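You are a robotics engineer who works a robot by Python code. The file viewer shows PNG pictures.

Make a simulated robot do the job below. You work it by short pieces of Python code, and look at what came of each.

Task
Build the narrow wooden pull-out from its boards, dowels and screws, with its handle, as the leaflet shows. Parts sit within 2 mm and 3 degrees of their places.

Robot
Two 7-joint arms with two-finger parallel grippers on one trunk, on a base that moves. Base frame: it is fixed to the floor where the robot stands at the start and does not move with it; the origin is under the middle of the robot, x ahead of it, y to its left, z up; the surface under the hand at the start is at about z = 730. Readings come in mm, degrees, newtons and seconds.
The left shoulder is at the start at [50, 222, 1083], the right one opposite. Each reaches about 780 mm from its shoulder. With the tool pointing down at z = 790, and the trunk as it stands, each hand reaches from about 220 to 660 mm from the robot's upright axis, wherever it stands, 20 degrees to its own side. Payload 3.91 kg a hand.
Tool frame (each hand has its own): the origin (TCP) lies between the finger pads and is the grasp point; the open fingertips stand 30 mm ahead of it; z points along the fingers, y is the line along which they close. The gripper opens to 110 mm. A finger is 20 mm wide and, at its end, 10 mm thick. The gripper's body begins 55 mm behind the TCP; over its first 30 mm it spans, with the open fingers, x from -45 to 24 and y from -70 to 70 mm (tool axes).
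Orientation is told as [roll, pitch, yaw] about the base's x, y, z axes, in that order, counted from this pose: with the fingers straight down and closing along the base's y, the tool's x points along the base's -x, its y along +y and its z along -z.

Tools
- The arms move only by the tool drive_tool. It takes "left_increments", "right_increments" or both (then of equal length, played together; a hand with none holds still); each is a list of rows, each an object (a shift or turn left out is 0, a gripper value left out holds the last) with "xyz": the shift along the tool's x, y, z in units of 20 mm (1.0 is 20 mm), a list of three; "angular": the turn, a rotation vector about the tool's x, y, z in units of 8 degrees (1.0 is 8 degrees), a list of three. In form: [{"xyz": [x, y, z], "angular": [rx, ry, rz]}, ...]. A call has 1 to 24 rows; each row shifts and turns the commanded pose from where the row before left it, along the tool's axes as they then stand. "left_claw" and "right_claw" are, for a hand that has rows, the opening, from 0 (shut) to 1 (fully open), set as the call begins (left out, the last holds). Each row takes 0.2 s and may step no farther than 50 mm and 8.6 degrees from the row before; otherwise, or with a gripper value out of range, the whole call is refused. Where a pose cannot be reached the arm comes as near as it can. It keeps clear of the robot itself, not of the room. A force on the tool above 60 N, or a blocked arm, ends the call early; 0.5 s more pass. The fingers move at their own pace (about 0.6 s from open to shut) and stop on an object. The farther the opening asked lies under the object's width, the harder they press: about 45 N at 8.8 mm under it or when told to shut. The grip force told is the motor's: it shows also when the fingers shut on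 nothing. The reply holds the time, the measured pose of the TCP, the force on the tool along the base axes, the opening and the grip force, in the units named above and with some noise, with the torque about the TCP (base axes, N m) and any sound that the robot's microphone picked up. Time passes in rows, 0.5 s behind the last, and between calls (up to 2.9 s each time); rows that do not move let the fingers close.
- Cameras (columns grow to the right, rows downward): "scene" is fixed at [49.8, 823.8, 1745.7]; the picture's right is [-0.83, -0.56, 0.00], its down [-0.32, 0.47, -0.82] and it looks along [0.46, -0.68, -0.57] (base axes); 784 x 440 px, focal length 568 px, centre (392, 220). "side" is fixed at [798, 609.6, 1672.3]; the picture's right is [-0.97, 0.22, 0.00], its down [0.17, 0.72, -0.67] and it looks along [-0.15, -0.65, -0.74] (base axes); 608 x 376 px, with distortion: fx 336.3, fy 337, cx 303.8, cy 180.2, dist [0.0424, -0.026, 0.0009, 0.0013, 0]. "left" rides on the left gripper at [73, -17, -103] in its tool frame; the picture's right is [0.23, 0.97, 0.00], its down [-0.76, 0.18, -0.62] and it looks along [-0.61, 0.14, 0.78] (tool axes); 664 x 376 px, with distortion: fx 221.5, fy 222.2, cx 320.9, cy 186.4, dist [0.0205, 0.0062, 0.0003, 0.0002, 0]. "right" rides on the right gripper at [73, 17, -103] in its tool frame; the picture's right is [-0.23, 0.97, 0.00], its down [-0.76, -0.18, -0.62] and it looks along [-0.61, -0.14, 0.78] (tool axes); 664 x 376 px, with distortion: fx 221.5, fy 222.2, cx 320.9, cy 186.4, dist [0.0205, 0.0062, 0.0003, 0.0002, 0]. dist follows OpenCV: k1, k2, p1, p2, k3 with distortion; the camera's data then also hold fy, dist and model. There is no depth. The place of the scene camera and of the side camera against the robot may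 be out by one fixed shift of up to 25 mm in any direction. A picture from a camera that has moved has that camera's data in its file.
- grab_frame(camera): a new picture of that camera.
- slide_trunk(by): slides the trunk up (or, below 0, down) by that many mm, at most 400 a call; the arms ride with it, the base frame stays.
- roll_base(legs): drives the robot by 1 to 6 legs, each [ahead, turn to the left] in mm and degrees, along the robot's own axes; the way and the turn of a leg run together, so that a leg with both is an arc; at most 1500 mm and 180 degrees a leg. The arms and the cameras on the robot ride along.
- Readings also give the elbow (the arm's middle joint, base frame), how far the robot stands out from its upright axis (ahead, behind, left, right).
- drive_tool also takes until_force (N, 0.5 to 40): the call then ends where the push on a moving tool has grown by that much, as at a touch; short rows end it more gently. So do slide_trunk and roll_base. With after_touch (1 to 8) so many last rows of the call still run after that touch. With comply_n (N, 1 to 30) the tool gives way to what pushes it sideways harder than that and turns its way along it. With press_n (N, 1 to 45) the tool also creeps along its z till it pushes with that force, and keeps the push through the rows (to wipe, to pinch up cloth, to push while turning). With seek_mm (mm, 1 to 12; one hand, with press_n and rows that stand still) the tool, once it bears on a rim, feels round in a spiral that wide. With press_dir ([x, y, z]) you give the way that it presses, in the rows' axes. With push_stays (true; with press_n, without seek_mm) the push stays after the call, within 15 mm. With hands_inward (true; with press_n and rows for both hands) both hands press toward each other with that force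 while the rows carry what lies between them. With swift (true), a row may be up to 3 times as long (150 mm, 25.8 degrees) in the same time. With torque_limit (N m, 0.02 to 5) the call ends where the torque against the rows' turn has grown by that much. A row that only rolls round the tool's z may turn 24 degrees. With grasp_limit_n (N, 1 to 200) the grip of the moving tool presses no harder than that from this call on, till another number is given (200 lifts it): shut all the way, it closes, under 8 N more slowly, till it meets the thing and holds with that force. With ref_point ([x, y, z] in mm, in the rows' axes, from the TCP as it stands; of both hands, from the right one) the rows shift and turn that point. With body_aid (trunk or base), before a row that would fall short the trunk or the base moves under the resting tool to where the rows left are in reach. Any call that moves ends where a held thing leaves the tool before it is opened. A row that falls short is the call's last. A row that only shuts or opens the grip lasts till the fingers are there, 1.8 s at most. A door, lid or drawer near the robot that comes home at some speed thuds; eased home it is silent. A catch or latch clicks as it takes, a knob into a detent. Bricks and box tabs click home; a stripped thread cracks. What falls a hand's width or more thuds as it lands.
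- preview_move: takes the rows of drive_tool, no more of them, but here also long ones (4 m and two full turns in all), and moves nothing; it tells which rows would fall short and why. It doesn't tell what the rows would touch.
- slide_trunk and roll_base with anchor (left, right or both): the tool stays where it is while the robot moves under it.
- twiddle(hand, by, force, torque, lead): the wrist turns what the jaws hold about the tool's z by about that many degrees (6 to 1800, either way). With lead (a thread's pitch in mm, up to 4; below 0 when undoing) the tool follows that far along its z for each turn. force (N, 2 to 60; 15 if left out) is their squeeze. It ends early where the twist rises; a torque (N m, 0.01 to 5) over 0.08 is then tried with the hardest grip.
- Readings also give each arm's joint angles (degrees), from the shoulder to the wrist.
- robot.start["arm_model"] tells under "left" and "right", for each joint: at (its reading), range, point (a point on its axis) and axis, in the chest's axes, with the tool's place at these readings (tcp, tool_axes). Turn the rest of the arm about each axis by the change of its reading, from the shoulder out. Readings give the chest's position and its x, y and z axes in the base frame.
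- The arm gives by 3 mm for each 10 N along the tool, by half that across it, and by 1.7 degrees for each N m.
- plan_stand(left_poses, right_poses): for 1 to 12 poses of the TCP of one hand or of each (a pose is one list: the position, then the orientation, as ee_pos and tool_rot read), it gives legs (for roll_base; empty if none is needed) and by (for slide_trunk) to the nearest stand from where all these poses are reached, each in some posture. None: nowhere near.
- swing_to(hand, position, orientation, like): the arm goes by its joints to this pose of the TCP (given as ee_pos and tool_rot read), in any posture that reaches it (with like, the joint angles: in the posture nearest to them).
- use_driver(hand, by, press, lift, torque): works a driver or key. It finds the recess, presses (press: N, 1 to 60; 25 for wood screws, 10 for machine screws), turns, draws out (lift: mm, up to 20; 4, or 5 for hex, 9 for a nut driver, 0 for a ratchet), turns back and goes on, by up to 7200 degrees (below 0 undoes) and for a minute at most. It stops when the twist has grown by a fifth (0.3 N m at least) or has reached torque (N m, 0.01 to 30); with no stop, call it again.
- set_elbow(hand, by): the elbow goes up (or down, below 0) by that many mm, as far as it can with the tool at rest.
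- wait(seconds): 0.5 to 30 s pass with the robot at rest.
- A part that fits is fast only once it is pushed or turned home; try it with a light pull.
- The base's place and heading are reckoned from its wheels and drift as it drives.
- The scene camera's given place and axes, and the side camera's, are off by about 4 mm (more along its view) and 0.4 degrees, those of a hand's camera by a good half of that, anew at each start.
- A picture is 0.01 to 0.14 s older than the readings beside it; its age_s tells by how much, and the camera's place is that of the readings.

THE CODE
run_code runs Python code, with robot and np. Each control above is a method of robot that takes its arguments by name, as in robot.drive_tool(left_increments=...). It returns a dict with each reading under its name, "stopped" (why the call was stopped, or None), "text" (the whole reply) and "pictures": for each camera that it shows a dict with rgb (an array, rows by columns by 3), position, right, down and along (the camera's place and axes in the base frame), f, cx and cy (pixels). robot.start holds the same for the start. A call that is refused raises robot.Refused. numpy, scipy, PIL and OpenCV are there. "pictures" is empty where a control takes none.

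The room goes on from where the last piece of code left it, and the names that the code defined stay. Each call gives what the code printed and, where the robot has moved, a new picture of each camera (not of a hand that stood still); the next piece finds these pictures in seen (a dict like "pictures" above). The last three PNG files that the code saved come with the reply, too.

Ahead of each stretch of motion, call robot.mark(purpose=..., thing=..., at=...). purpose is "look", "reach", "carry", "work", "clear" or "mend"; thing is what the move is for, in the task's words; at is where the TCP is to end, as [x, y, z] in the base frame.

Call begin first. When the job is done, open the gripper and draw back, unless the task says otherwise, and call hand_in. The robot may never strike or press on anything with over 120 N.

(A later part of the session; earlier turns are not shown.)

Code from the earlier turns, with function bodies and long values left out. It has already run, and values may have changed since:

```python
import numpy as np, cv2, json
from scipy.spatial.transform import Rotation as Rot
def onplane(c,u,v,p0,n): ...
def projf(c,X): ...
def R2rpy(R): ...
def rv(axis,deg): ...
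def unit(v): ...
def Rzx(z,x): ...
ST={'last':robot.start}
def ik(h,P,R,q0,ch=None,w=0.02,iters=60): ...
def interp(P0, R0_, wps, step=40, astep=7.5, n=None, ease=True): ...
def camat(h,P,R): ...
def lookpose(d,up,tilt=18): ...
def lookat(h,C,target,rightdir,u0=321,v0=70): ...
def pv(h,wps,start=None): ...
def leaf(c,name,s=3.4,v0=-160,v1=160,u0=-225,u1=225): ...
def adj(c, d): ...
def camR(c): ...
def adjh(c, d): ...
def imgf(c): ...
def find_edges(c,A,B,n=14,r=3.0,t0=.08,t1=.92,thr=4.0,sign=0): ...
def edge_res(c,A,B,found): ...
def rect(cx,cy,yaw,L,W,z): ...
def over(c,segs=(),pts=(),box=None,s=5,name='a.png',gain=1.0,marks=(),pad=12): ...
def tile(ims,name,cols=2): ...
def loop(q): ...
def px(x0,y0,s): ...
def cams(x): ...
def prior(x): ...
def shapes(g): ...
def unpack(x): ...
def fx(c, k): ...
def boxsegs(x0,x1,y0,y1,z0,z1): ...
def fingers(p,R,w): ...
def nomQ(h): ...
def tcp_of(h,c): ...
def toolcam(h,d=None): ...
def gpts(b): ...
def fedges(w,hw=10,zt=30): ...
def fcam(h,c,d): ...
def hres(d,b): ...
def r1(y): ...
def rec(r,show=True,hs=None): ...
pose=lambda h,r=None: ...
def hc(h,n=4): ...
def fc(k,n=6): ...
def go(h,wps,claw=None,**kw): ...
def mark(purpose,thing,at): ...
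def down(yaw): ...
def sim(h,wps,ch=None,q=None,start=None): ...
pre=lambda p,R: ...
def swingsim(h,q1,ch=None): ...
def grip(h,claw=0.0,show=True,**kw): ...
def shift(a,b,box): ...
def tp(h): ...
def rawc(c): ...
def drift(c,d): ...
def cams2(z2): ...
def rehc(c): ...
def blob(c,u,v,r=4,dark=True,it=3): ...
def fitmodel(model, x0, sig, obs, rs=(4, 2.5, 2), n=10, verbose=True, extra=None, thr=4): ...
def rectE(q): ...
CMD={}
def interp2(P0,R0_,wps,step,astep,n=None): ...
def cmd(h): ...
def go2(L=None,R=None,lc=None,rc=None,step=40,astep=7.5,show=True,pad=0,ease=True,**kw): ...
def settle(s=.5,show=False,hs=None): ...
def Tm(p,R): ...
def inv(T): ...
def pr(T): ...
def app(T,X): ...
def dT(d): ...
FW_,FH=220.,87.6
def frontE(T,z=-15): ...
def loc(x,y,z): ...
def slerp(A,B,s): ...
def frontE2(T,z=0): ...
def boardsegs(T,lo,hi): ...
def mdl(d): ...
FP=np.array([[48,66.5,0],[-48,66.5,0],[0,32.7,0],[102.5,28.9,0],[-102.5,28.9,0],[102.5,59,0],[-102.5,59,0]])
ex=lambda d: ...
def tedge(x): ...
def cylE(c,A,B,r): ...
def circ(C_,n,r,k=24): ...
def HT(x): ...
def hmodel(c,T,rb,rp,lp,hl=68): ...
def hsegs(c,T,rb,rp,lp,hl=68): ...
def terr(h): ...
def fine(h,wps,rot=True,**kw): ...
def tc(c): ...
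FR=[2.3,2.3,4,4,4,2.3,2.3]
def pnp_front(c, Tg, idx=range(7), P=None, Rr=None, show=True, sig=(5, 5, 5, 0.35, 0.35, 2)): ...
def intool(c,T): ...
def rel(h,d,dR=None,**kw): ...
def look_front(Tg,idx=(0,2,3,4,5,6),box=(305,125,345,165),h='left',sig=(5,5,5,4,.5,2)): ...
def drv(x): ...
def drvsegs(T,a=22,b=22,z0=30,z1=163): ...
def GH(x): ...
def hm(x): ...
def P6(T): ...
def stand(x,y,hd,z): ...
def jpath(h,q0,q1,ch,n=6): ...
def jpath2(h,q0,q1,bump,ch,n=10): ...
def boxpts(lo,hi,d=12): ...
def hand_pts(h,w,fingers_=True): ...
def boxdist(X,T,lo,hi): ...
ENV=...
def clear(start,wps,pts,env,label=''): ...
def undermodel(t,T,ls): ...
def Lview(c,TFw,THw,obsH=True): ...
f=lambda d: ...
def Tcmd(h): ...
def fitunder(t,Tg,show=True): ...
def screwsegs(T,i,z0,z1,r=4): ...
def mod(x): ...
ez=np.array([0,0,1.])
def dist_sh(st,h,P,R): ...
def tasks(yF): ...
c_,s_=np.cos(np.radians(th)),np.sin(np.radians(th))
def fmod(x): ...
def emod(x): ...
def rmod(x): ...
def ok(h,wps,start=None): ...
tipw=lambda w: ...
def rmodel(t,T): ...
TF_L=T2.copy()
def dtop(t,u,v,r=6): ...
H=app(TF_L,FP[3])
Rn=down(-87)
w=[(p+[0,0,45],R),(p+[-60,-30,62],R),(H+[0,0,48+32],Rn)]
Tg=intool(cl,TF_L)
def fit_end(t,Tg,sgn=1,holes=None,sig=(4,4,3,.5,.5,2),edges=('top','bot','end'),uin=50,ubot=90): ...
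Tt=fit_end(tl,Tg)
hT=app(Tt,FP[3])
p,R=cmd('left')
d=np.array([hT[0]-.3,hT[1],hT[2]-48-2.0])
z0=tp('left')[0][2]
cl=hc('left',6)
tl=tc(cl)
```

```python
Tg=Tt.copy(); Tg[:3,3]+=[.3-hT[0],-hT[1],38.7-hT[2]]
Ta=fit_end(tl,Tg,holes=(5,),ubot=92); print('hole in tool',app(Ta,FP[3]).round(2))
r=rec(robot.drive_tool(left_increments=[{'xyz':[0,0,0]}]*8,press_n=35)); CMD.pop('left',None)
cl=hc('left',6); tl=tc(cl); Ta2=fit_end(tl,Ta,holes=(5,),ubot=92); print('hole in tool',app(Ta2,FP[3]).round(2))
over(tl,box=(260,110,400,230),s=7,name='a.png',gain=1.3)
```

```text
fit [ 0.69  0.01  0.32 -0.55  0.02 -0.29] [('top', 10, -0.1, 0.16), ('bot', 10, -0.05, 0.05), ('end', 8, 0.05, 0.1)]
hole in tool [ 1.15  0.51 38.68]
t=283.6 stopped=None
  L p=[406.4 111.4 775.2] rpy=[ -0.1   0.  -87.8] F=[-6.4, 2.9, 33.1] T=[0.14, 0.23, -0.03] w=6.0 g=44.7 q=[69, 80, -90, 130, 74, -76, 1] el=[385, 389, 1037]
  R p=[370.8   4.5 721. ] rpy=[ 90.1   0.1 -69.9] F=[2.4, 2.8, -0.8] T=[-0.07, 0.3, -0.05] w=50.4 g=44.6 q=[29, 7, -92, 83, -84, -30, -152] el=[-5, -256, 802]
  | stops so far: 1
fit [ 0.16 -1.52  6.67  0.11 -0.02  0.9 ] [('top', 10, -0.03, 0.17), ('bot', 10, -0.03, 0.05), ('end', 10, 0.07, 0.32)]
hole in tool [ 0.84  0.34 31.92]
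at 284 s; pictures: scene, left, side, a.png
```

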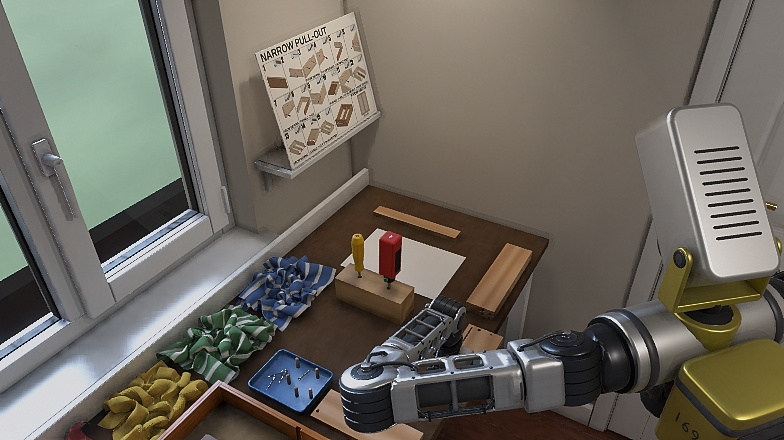

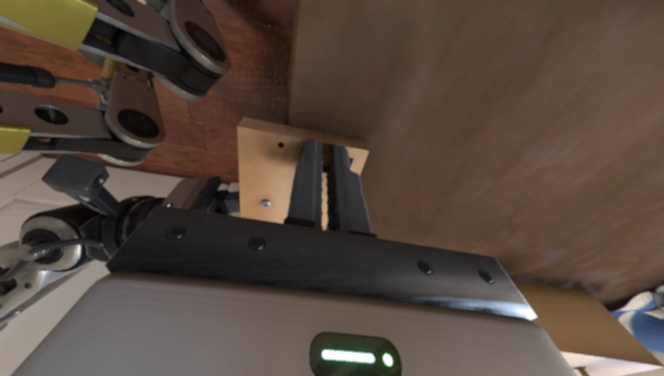

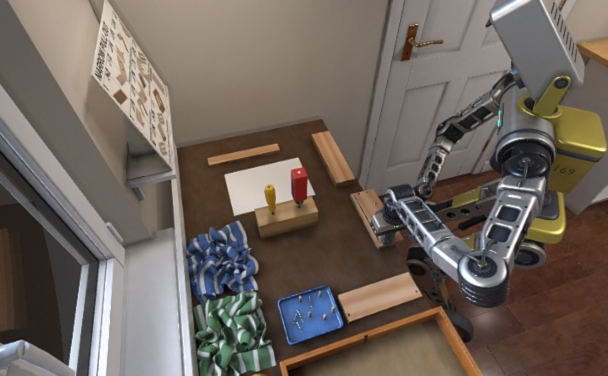

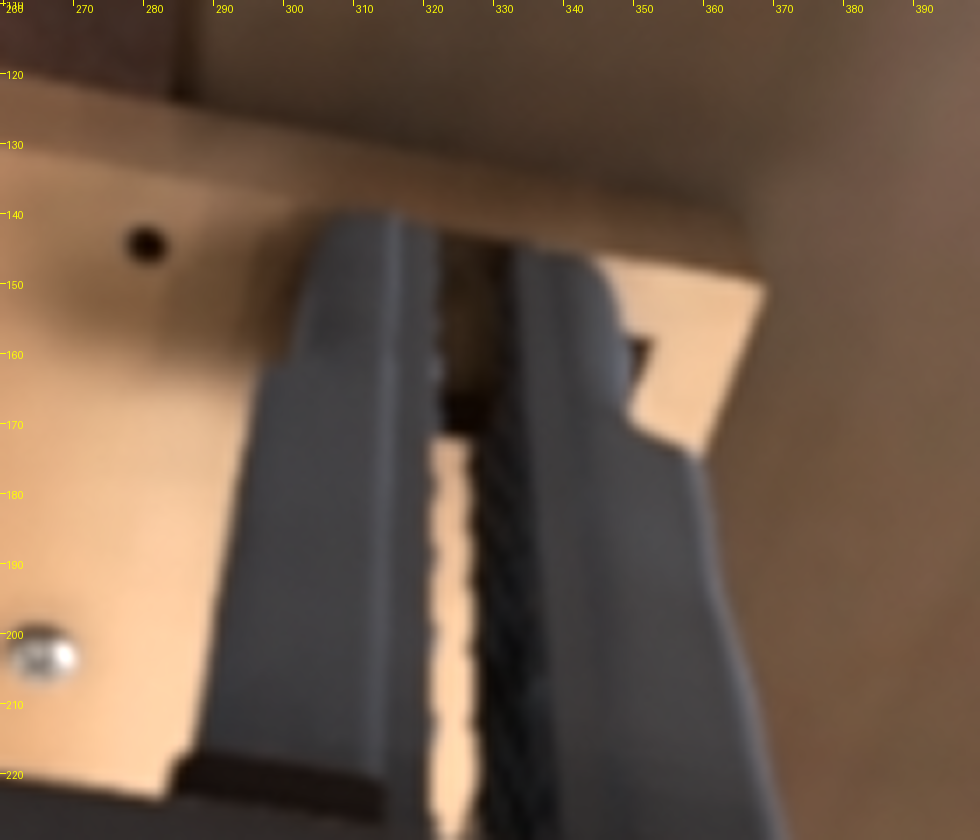

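```python
settle(.5,True,['left']); F0=ST['last']['left_mean force']; print(F0)
mark('work','light pull on the dowel',tp('left')[0]+[0,0,2])
up=max(0,F0[2])*.3+1.8
r=rec(robot.drive_tool(left_increments=[{'xyz':[0,0,-up/20/4]}]*4+[{'xyz':[0,0,0]}]*3)); CMD.pop('left',None); print(r.get('left_mean force'),r.get('right_mean force'))
cl=hc('left',6); tl=tc(cl); Ta3=fit_end(tl,Ta2,holes=(5,),ubot=92); print('hole in tool',app(Ta3,FP[3]).round(2))
over(tl,box=(260,110,400,230),s=7,name='a.png',gain=1.3)
```

```text
t=286.9 stopped=None
  L p=[406.4 111.4 775.1] rpy=[ -0.1   0.  -87.8] F=[-6.5, 3.0, 32.5] T=[0.17, 0.27, -0.04] w=6.0 g=45.1 q=[69, 80, -90, 130, 74, -76, 1] el=[385, 389, 1037]
  | stops so far: 1
[-7.03, 2.76, 32.91]
t=288.4 stopped=None
  L p=[408.8 111.7 776.1] rpy=[ -0.2  -0.2 -87.8] F=[-5.5, -3.4, 4.1] T=[-0.02, 0.09, -0.05] w=6.0 g=45.2 q=[68, 80, -90, 130, 74, -77, 1] el=[384, 392, 1037]
  R p=[371.2   4.4 721. ] rpy=[ 90.1   0.1 -70. ] F=[2.2, 3.6, 0.5] T=[-0.04, 0.22, -0.06] w=50.4 g=44.7 q=[29, 7, -92, 83, -84, -30, -152] el=[-5, -256, 802]
  | stops so far: 1
[-4.92, -3.72, 4.41] [1.85, 3.63, -0.85]
fit [-0.02  0.05  0.24 -0.08  0.1  -0.03] [('top', 10, -0.05, 0.17), ('bot', 10, -0.02, 0.06), ('end', 9, 0.03, 0.29)]
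hole in tool [ 0.84  0.34 31.89]
at 289 s; pictures: scene, side, a.png
```

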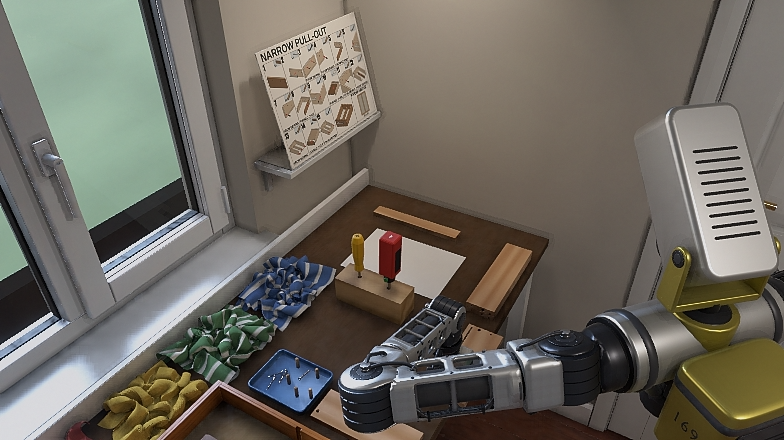

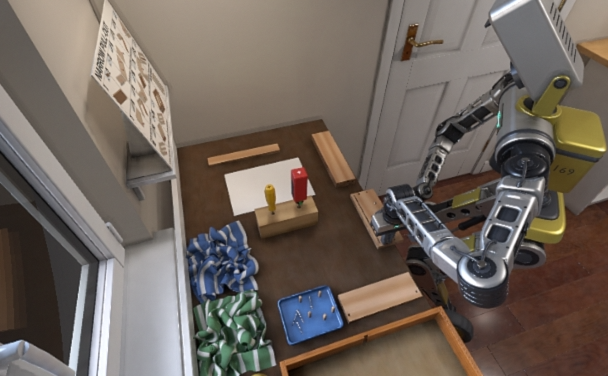

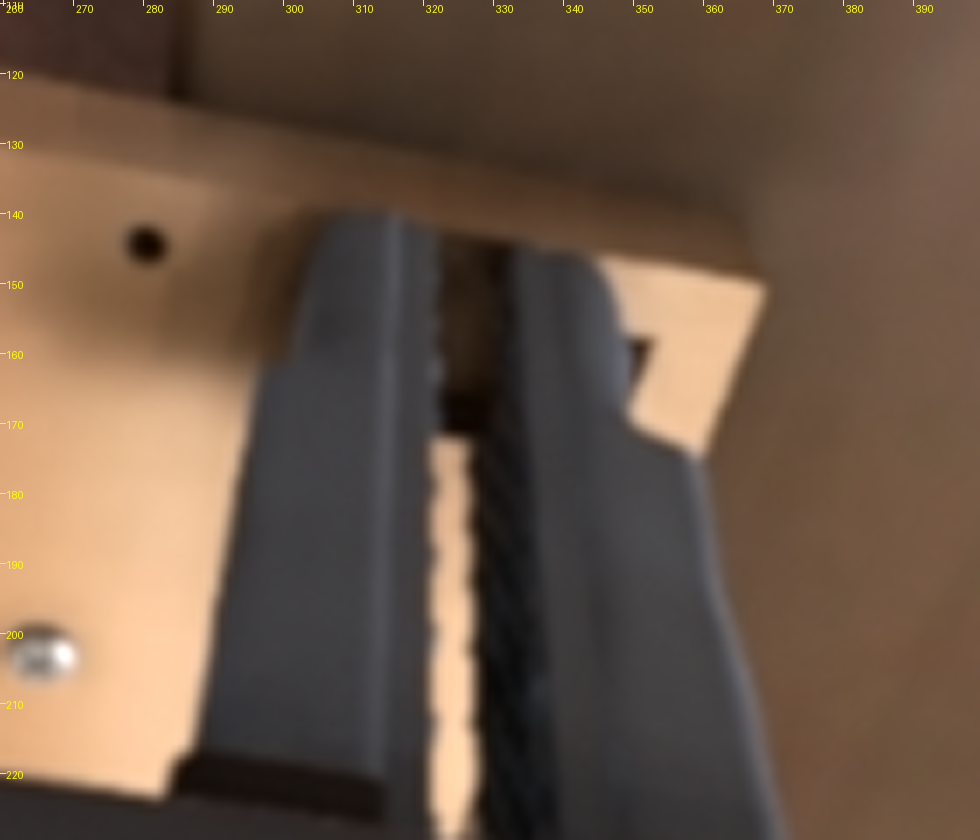

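```python
r=rec(robot.drive_tool(left_increments=[{'xyz':[0,0,-.1]}]*2+[{'xyz':[0,0,0]}]*3)); CMD.pop('left',None); print(r.get('left_mean force'),r.get('right_mean force'))
cl=hc('left',6); tl=tc(cl); Ta3=fit_end(tl,Ta2,holes=(5,),ubot=92); print('hole in tool',app(Ta3,FP[3]).round(2))
over(tl,box=(260,110,400,230),s=7,name='a.png',gain=1.3)
```

```text
t=292.2 stopped=None
  L p=[409.2 112.  777.1] rpy=[ -0.2  -0.1 -87.7] F=[-3.1, -4.6, -3.5] T=[0.01, 0.04, -0.01] w=6.0 g=45.0 q=[69, 80, -89, 130, 74, -77, 1] el=[386, 389, 1036]
  R p=[371.4   5.9 721.2] rpy=[ 90.4   0.2 -70. ] F=[3.8, 3.8, -0.7] T=[0.05, 0.11, -0.15] w=50.4 g=45.4 q=[29, 7, -92, 83, -85, -30, -152] el=[-4, -255, 802]
  | stops so far: 1
[-3.45, -4.53, -2.75] [3.14, 4.25, -0.24]
fit [-0.06  0.25  0.26 -0.09  0.11 -0.16] [('top', 10, -0.05, 0.18), ('bot', 10, -0.02, 0.07), ('end', 9, 0.05, 0.29)]
hole in tool [ 0.86  0.37 31.9 ]
at 293 s; pictures: scene, side, a.png
```

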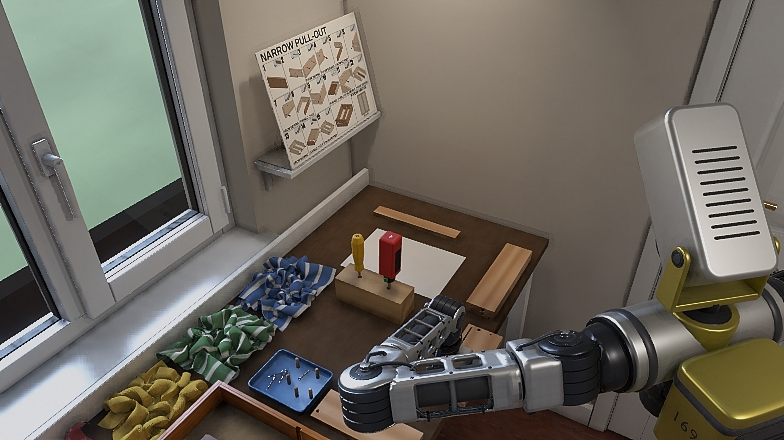

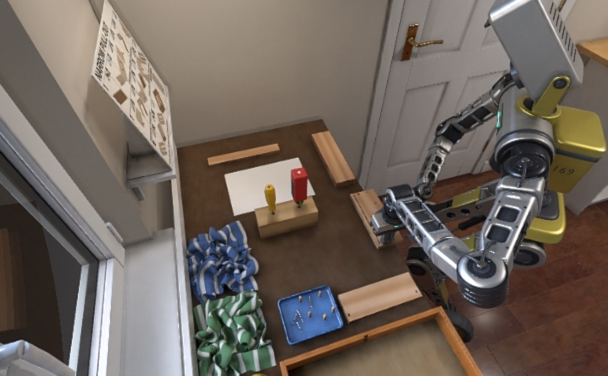

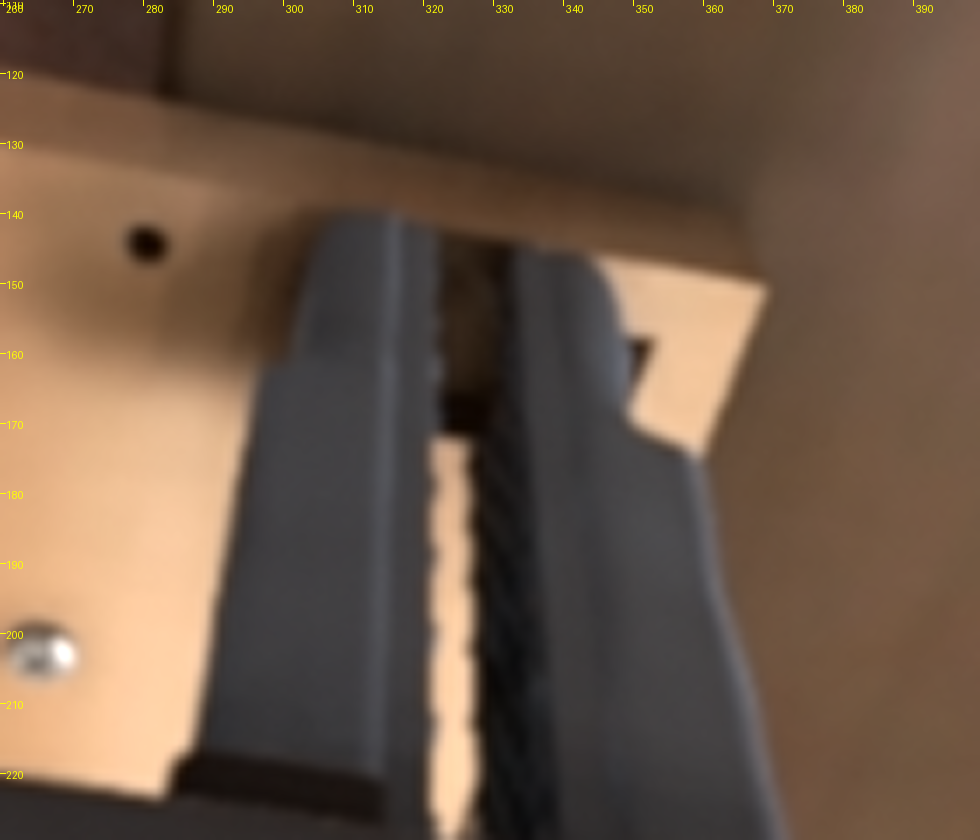

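```python
p,R=cmd('left')
mark('clear','dowel',p+[0,0,60])
r=rec(robot.drive_tool(left_increments=[{'xyz':[0,0,0]}],left_claw=.25),False)
CMD.pop('left',None); p,R=cmd('left')
r=go('left',[(p+[0,0,30],R),(p+[4,-25,65],R)],step=25)
cl=hc('left',8); tl=tc(cl); LDW1=cl
Tg=intool(cl,TF_L); Tt=fit_end(tl,Tg,sig=(5,5,3,.5,.5,2),holes=(5,),ubot=60); TF_L=Tm(*cl['tcp'])@Tt; print(P6(TF_L))
over(tl,segs=[circ(app(Tt,FP[3]+[0,0,z]),Tt[:3,2],r_) for z,r_ in((0,4),(20,3.3))],box=(295,75,355,135),s=13,name='a.png')
```

```text
t=296.0 stopped=None
  L p=[414.7  88.2 843.6] rpy=[  0.   -0.2 -87.3] F=[-0.2, 1.0, 0.1] T=[0.01, 0.0, 0.02] w=27.3 g=0.1 q=[76, 77, -81, 131, 84, -88, 3] el=[397, 376, 1043]
  | stops so far: 1
  err left [-4.06 -2.49 -1.35] 0.54
fit [ 0.73  1.51  0.52 -0.    0.03  0.46] [('top', 10, -0.03, 0.12), ('bot', 10, -0.0, 0.05), ('end', 10, 0.1, 0.08)]
[443.68540644941953, 11.448562597634918, 744.5702967944605, -179.81808836214918, 0.048620714240942185, -86.15285125967533]
at 297 s; pictures: scene, left, side, a.png
```

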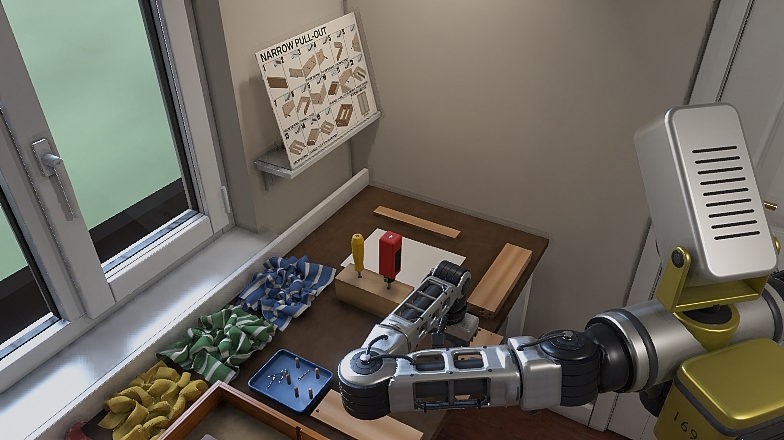

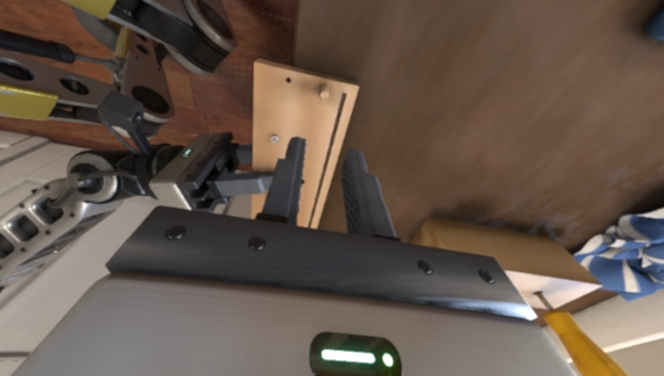

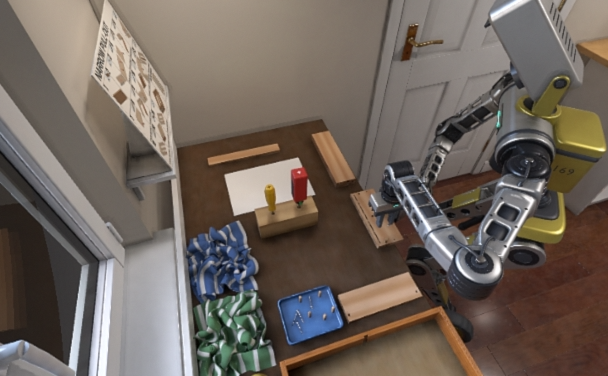

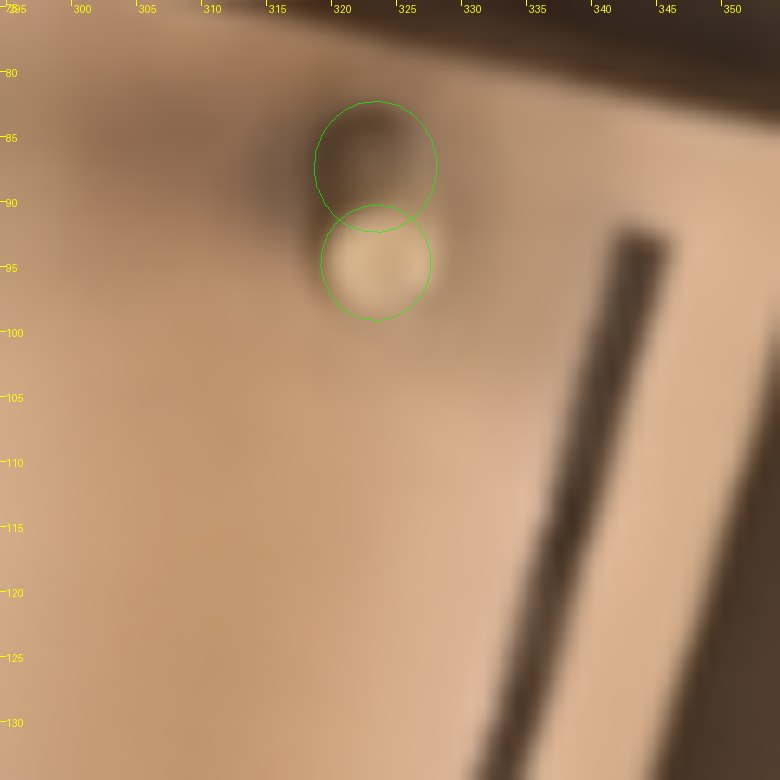

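```python
def dirs(yaw): a=np.radians(yaw); return np.array([np.cos(a),np.sin(a),0]),np.array([np.sin(a),-np.cos(a),0])
sy,sx=dirs(92.9)   # along the stack (to the left), across (away from the robot)
zp=-ez*c_-sy*s_; Rpick=Rzx(zp,sy)
Cs=np.array([456.5,-288,759.])
w=[(Cs+sy*190+[0,0,95],Rpick)]
CMD.pop('left',None); assert ok('left',w+[(Cs+[0,0,20],Rpick)])
mark('reach','first side board',Cs+[0,14,17])
r=go('left',w,claw=.95,step=35)
cl=hc('left',8); LSD1=cl
Ts=Tm(Cs,np.stack([sx,sy,ez],1))
over(cl,segs=boardsegs(Ts,(-37.5,-140,-30),(37.5,140,0)),box=(250,60,400,220),s=6,name='a.png',gain=1.3)
```

```text
t=300.7 stopped=None
  L p=[446.3 -99.4 852.1] rpy=[  0.  -27.6 -87.4] F=[-0.1, 0.4, 0.1] T=[0.03, 0.0, -0.03] w=104.2 g=0.1 q=[74, 56, -78, 113, 78, -64, 7] el=[445, 280, 1017]
  | stops so far: 1
  err left [0.59 1.19 1.89] 0.46
at 301 s; pictures: scene, left, side, a.png
```

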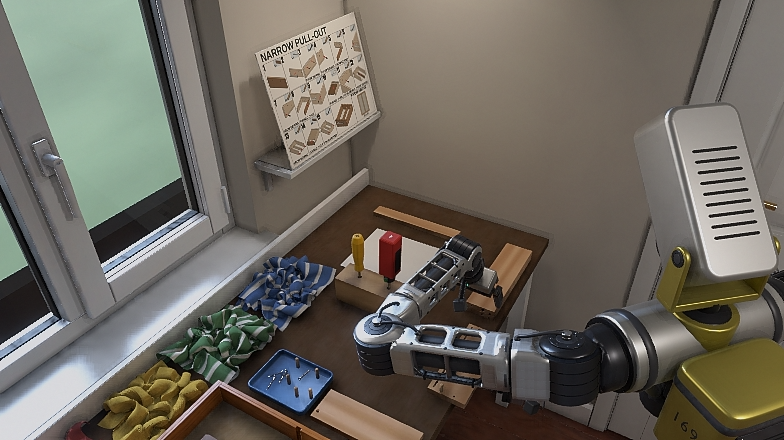

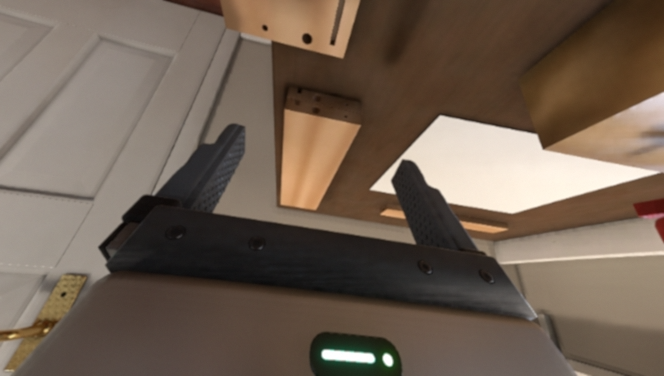

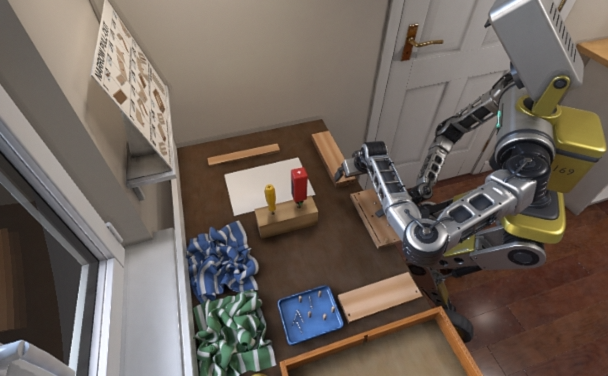

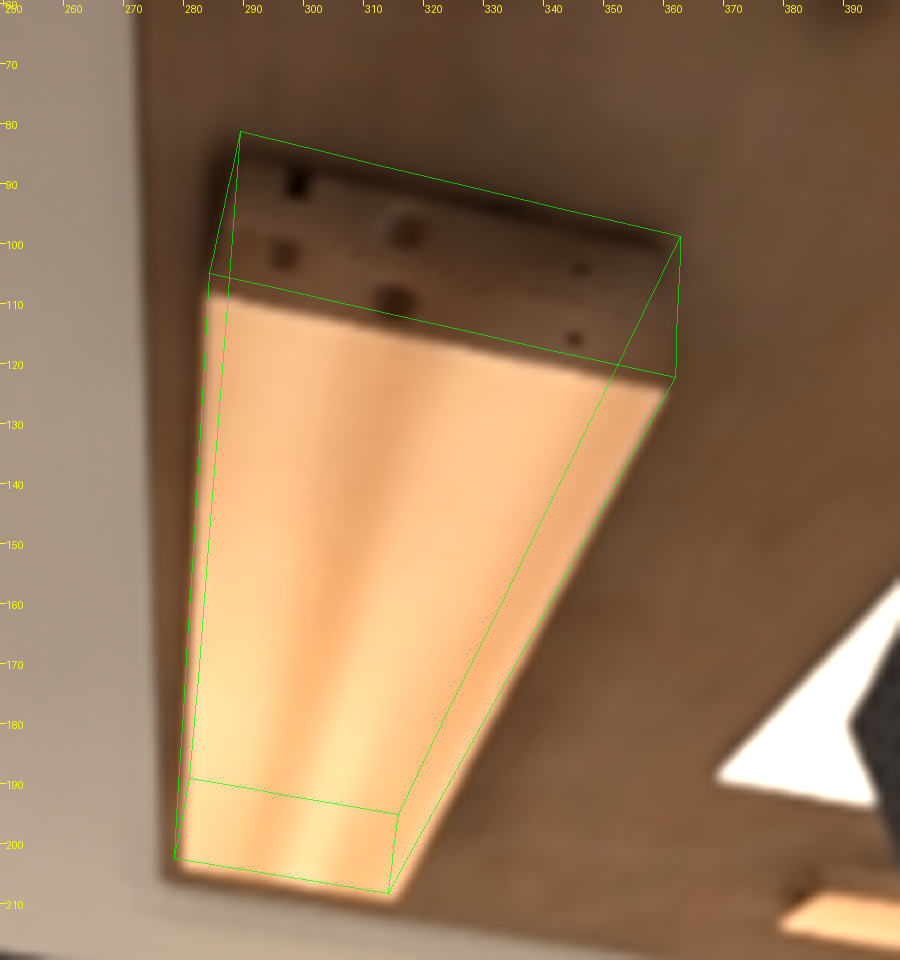

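```python
def smod(x,T0=None):
    T=Ts@dT(x[:6]); L=x[6] if len(x)>6 else 280; W=x[7] if len(x)>7 else 75
    return rectE(app(T,[[W/2,L/2,0],[-W/2,L/2,0],[-W/2,-L/2,0],[W/2,-L/2,0]]))
x=fitmodel(smod,[0,-4,0,0,0,0,280,75],(5,6,1.5,.3,.4,2,1.5,.3),[(cl,i,(.04,.96)) for i in range(4)],rs=(5,3,2),n=16)
Ts1=Ts@dT(x[:6]); print(P6(Ts1))
n_=Ts1[:3,1]; p0=app(Ts1,[0,x[6]/2,0])
for k,a,r_ in (('dowel top',(315.3,109.8),5),('pilot top',(345,116),3),('groove top',(296.5,102),3),('dowel low',(317,98),5),('pilot low',(346.3,104.3),3),('groove low',(299,90.5),3)):
    uv=blob(cl,*a,r_) if k!='dowel top' else np.array(a); print(k,uv.round(1),(app(inv(Ts1),onplane(cl,*uv,p0,n_))+[37.5,0,0]).round(2))
over(cl,segs=[circ(app(Ts1,[w_-37.5,x[6]/2,z]),n_,r_) for w_,r_ in((29.05,4),(59.1,1.4)) for z in(-7.5,-22.5)]+boardsegs(Ts1,(-37.5,-140,-30),(37.5,x[6]/2,0))[:],box=(275,75,370,130),s=13,name='a.png',gain=2.2)
```

```text
fit [  1.4   -3.39   1.06  -0.19   0.06   0.66 280.21  75.05] [(0, 16, 0.0, 0.08), (1, 16, 0.02, 0.1), (2, 16, 0.01, 0.08), (3, 16, 0.02, 0.07)]
[458.0650935428842, -291.31599368320514, 760.0573442297201, -179.8113082790737, -0.05722273345215986, -176.44264072659405]
dowel top [315.3 109.8] [ 29.1  140.11  -6.35]
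pilot top [345.3 116.1] [ 58.93 140.11  -6.55]
groove top [297.  102.1] [ 10.67 140.11 -10.85]
dowel low [317.6  98.8] [ 29.74 140.11 -20.55]
pilot low [346.4 104.4] [ 59.15 140.11 -21.6 ]
groove low [299.2  90.4] [ 10.6  140.11 -26.01]
at 301 s; pictures: a.png
```

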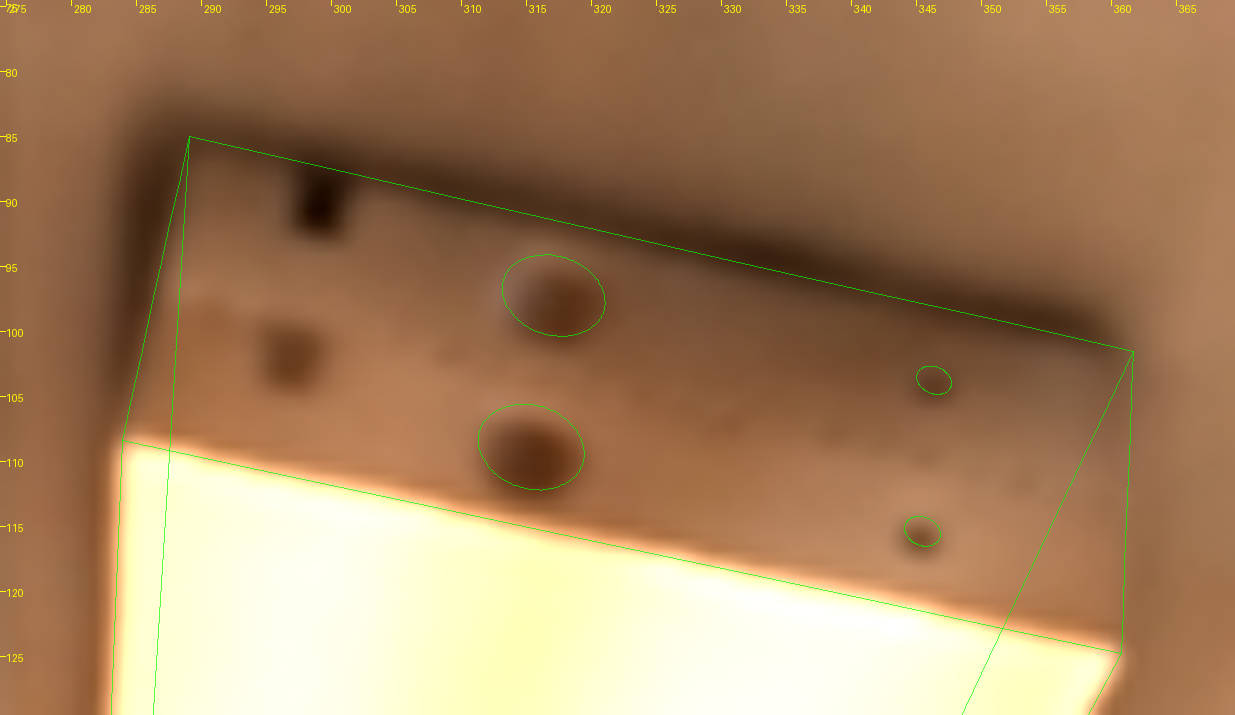

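```python
SL=280.
Gs=Tm(np.array([0,-25,-8.3])-np.array([0,-s_,-c_])*30,Rzx([0,-s_,-c_],[0,1,0]))  # tool pose in the side's frame
Tsl=Ts1.copy(); yaw_=np.degrees(np.arctan2(Ts1[1,1],Ts1[0,1])); sy,sx=dirs(yaw_); Tsl[:3,:3]=np.stack([sx,sy,ez],1); Tsl[2,3]=759.6
Tgo=Tcmd('left')@intool(cl,Tsl)@Gs
w=[(Tgo[:3,3]+sy*30+[0,0,34],Tgo[:3,:3])]
assert ok('left',w+[pr(Tgo)])
r=go('left',w,step=35)
cl=hc('left',8); tl=tc(cl); Ts=intool(cl,Tsl)
def smod2(x):
    T=Ts@dT(x); return {'n':tuple(app(T,[[37.5,140,0],[-37.5,140,0]])),'l':tuple(app(T,[[-37.5,130,0],[-37.5,-40,0]])),'r':tuple(app(T,[[37.5,130,0],[37.5,-40,0]]))}
over(tl,segs=boardsegs(Ts,(-37.5,-140,-15),(37.5,140,0)),box=(200,0,460,260),s=4,name='a.png')
```

```text
t=305.3 stopped=None
  L p=[ 458.3 -271.9  811.3] rpy=[  0.  -27.9 -86.3] F=[0.6, -0.7, -0.7] T=[-0.03, -0.01, 0.01] w=104.2 g=0.1 q=[75, 21, -82, 75, 74, -61, 4] el=[434, 106, 990]
  | stops so far: 1
  err left [0.12 0.61 3.87] 0.51
at 306 s; pictures: scene, left, side, a.png
```

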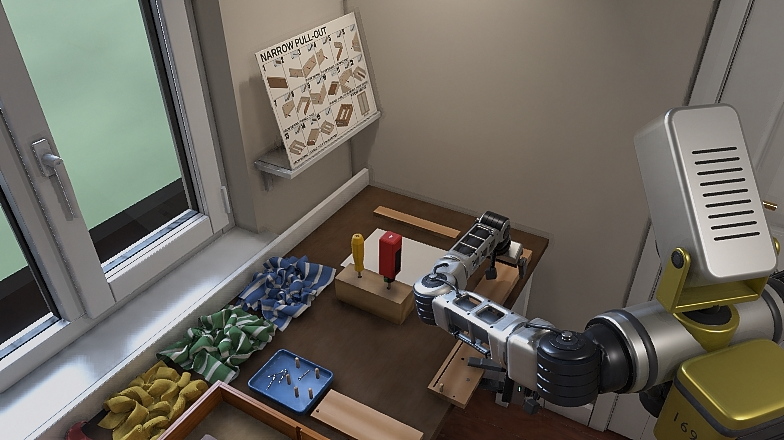

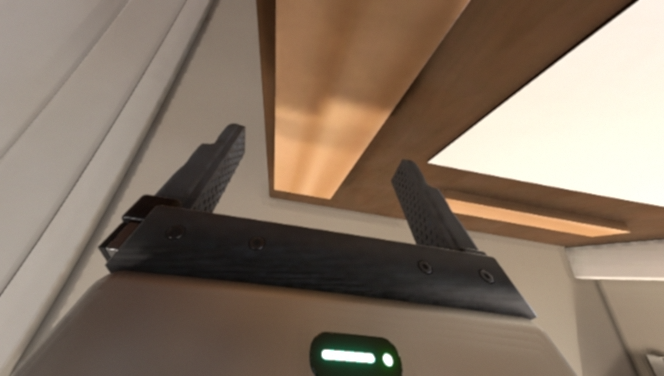

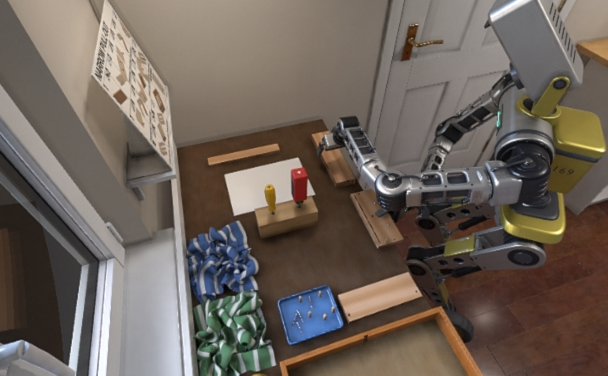

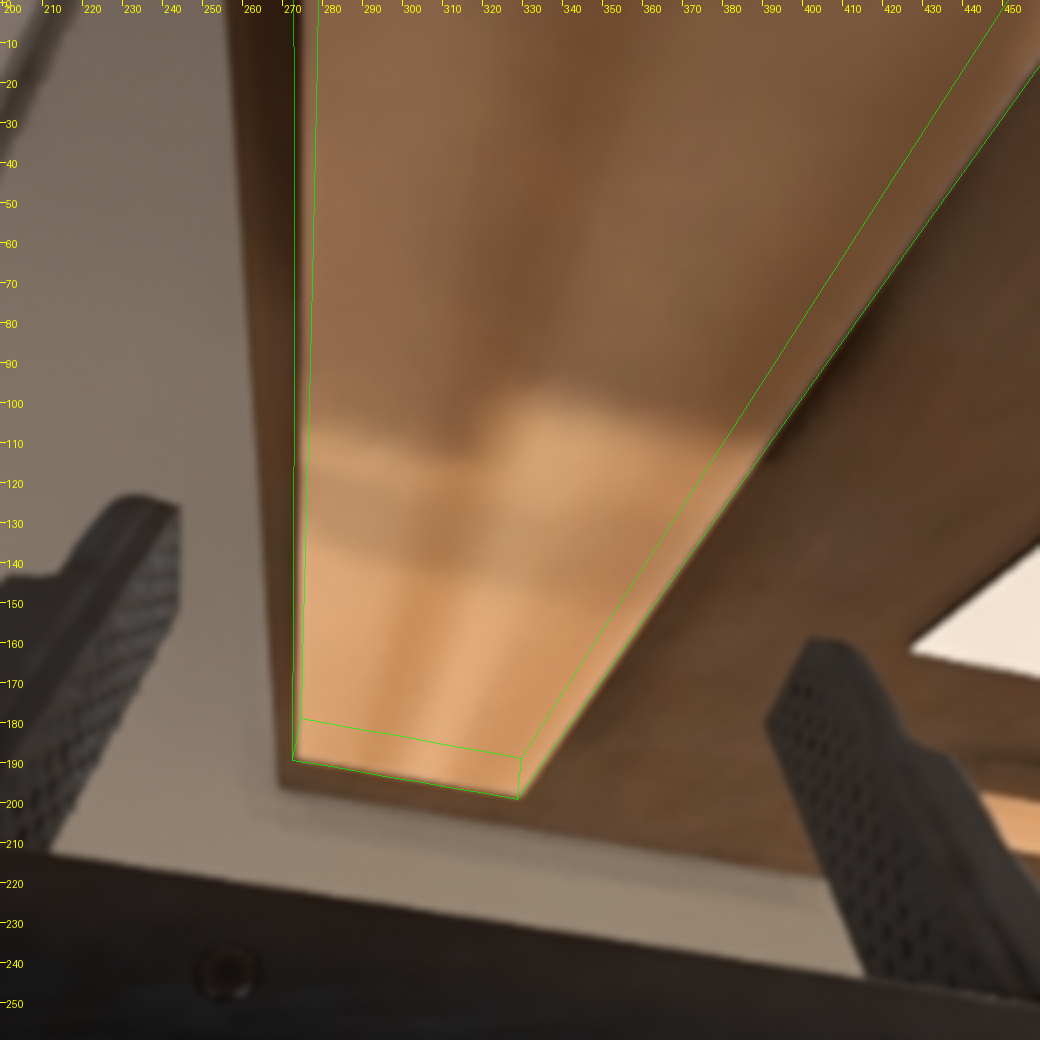

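```python
def fit_side(t,Ts,sig=(3,2,3,.5,.4,1),yr=(70,-135),far=True,W=75):
    def m(x):
        T=Ts@dT(x); return {'f':tuple(app(T,[[W/2,-140,0],[-W/2,-140,0]])),'l':tuple(app(T,[[-W/2,yr[0],0],[-W/2,yr[1],0]])),'r':tuple(app(T,[[W/2,yr[0],0],[W/2,yr[1],0]]))}
    x=fitmodel(m,np.zeros(6),sig,[(t,k,(.03,.97)) for k in (('f','l','r') if far else('l','r'))],rs=(4,3,2),n=24,thr=3); return Ts@dT(x)
Tst=fit_side(tl,Ts); print(P6(Tm(*cl['tcp'])@Tst))
Tgo=Tcmd('left')@Tst@Gs; print(Tgo[:3,3],R2rpy(Tgo[:3,:3]),cmd('left')[0])
w=[(Tgo[:3,3]+sy*7+[0,0,14],Tgo[:3,:3]),pr(Tgo)]
assert ok('left',w)
r=go('left',w,step=16)
cl=hc('left',8); tl=tc(cl); Tst=fit_side(tl,inv(Gs),yr=(60,-70),far=False); print('tool in side',(inv(Tst))[:3,3].round(2))
over(tl,segs=boardsegs(Tst,(-37.5,-140,-15),(37.5,140,0)),box=(200,0,460,260),s=3.5,name='a.png')
```

```text
fit [ 0.81  0.56 -1.07 -0.24  0.05  0.13] [('f', 24, 0.01, 0.06), ('l', 24, 0.01, 0.09), ('r', 24, -0.01, 0.04)]
[458.84174908830295, -290.7019074779704, 758.5319803038346, -179.76460914461177, -0.05506359785479599, -176.31352105672525]
[ 459.53 -301.39  780.92] [ -0.17 -28.7  -86.21] [ 458.4  -271.32  815.16]
t=309.3 stopped=None
  L p=[ 458.1 -300.7  778.5] rpy=[ -0.5 -28.1 -86.1] F=[-0.2, 0.2, -0.3] T=[0.01, -0.01, 0.01] w=104.2 g=0.1 q=[72, 14, -82, 64, 74, -57, -1] el=[415, 75, 974]
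  | stops so far: 1
  err left [ 1.46 -0.73  2.43] 0.62
fit [ 0.06  0.   -0.29 -0.03  0.   -0.04] [('l', 24, -0.0, 0.1), ('r', 24, -0.0, 0.05)]
tool in side [ -0.05 -10.92  18.47]
at 310 s; pictures: scene, left, side, a.png
```

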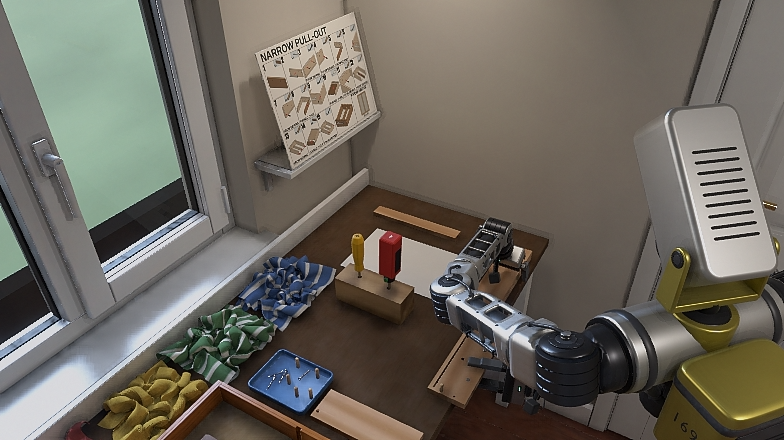

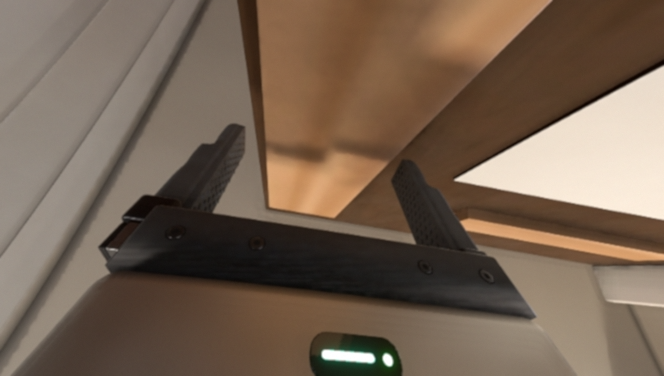

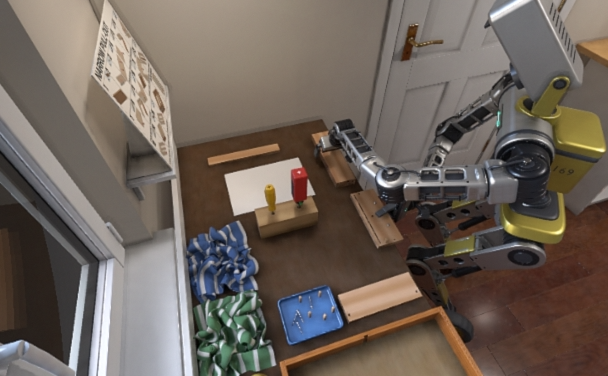

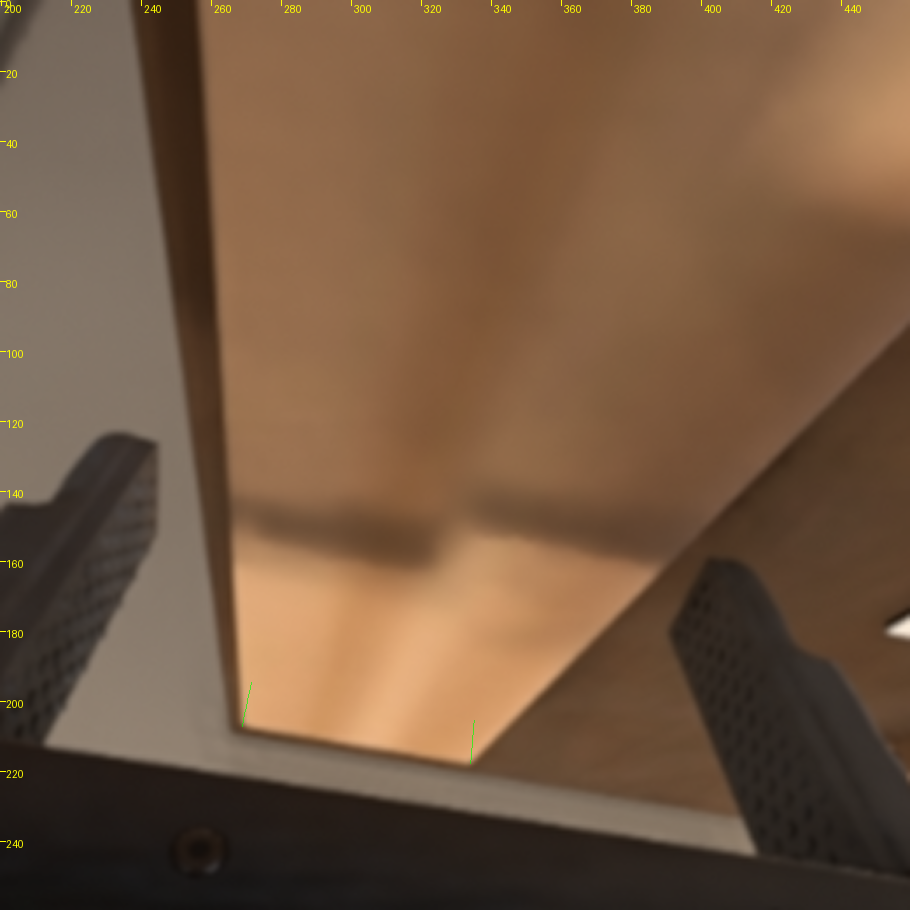

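```python
r=grip('left',0)
p,R=cmd('left')
mark('carry','first side board onto the dowel',app(TF_L,[102.5,37.5,130]))
r=go('left',[(p+[0,4,45],R)],step=20)
cl=hc('left',8); tl=tc(cl); Tst=fit_side(tl,Tst,sig=(2,1,2,2,1,1),yr=(55,-135)); print('tool in side',(inv(Tst))[:3,3].round(2),R2rpy(inv(Tst)[:3,:3]))
settle(.5,True,['left']); print(ST['last']['left_mean force'])
```

```text
t=313.1 stopped=None
  L p=[ 457.9 -303.4  778.1] rpy=[ -0.5 -28.1 -86.1] F=[0.1, -0.7, -0.1] T=[-0.03, -0.02, -0.02] w=74.6 g=44.7 q=[72, 14, -82, 63, 74, -57, -1] el=[415, 74, 974]
  | stops so far: 1
t=314.5 stopped=None
  L p=[ 458.  -297.4  823.2] rpy=[ -0.2 -28.6 -86.4] F=[0.6, 0.5, -2.6] T=[-0.02, -0.02, -0.01] w=74.6 g=44.8 q=[76, 17, -80, 69, 74, -62, 2] el=[423, 81, 990]
  | stops so far: 1
  err left [1.52 0.03 2.73] 0.25
fit [ 0.2  -0.63 -0.08  0.13 -0.26  0.03] [('f', 24, -0.02, 0.08), ('l', 24, -0.01, 0.24), ('r', 24, 0.03, 0.11)]
tool in side [ -0.17 -10.26  18.57] [ -0.3  -28.1  -89.85]
t=316.4 stopped=None
  L p=[ 457.8 -297.5  823. ] rpy=[ -0.2 -28.6 -86.4] F=[-0.3, -0.3, -2.6] T=[-0.04, -0.03, 0.01] w=74.6 g=45.0 q=[76, 16, -80, 68, 74, -62, 2] el=[423, 81, 990]
  | stops so far: 1
[0.46, -0.2, -1.88]
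at 317 s; pictures: scene, left, side
```

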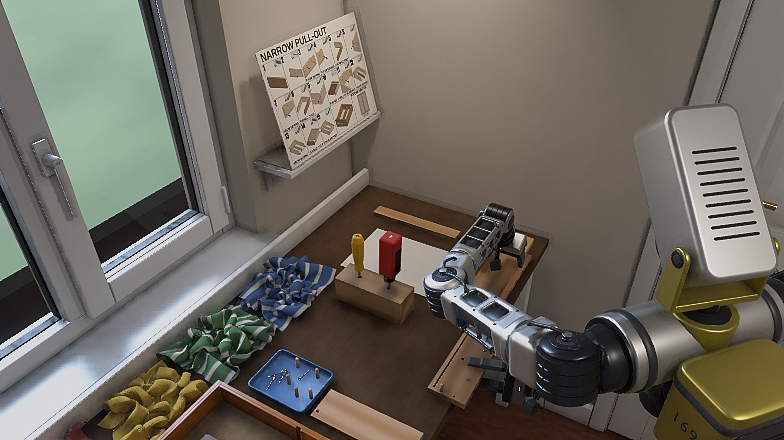

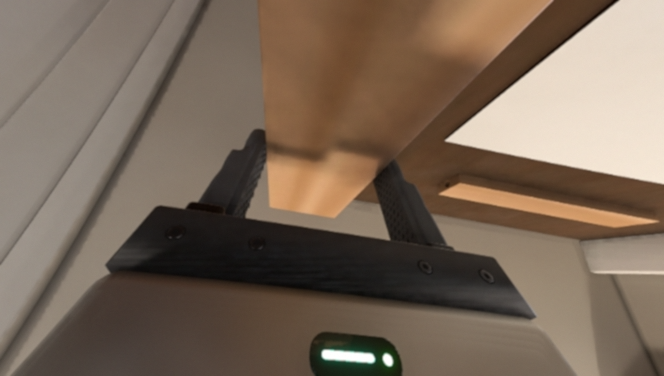

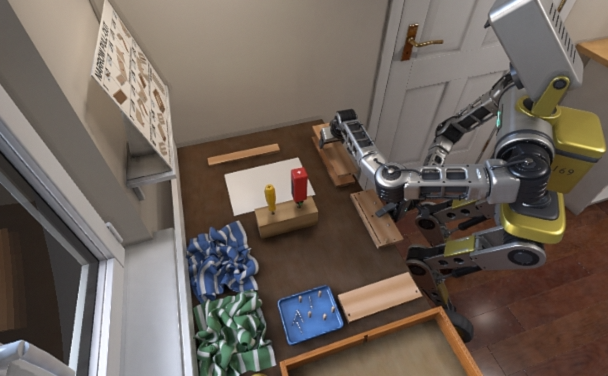

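```python
S_in_D1=Tm(np.array([110,37.5,140.]),np.array([[0,0,1],[1,0,0],[0,1,0.]]))
G_S1=Tst.copy()
def level(T):
    X=unit(np.r_[T[:2,0],0]); return Tm(T[:3,3],np.stack([X,np.cross(ez,X),ez],1))
TF0=level(TF_L); TF0[2,3]=744.3
Tput=TF0@S_in_D1@inv(G_S1); Pq,Rq=pr(Tput); print(Pq,R2rpy(Rq))
p,R=cmd('left')
rvv=Rot.from_matrix(R.T@Rq).as_rotvec(); axr=unit(rvv); a_=np.degrees(np.linalg.norm(rvv))
if (R@axr)[2]<0: axr=-axr; a_=360-a_
print(axr,a_)
w=[(np.array([452,-235,880.]),R@rv(axr,a_*.17)),(np.array([440,-110,935.]),R@rv(axr,a_*.45)),(np.array([425,40,945.]),R@rv(axr,a_*.78)),(Pq+[0,0,48],Rq)]
q=sim('left',w); print(pv('left',w+[(Pq,Rq)]))
spts=app(G_S1,boxpts((-37.5,-140,-15),(37.5,140,0),15))
E2={k:v for k,v in ENV.items() if k in('table','block','yellow','red','frame','back')}
E2['front']=(TF0,(-110,0,-15),(110,FH,20)); E2['Rhand']=(Tm(*tp('right')),(-47,-70,-200),(98,70,30))
clear((p,R),w,spts,E2,'side'); clear((p,R),w,hand_pts('left',75),E2,'hand')
def armdist(h,wps,pts,start=None,ch=None):
    q=np.array(ST['last'][h+'_joint angles'],float); P0,R0_=start or tp(h); best=999
    for P_,R_ in interp(P0,R0_,wps,30,6):
        q,e,a,J=ik(h,P_,R_,q,ch); X=pts@R_.T+P_
        for A,B in((J[1],J[3]),(J[3],J[5])):
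            t=np.clip(((X-A)@(B-A))/((B-A)@(B-A)),0,1); best=min(best,np.linalg.norm(X-(A+t[:,None]*(B-A)),axis=1).min())
    return best
print(armdist('left',w,spts))
```

```text
[397.81 137.23 874.04] [ 0.02 61.9  94.12]
[ 0.29 -0.   -0.96] 180.1784940205831
  sim left q [ 64. 126. -88. 137. 162. -34.  87.] err 0.0 minmargin 2 elbow [ 197.  487. 1132.] y 92.0 487.0 zmin 993.0
every row is in reach
  clear side {'front': (28, [398, 137, 922]), 'Rhand': (2, [398, 137, 922])}
  clear hand {}
181.2107811660797
at 319 s; pictures: scene, side
```

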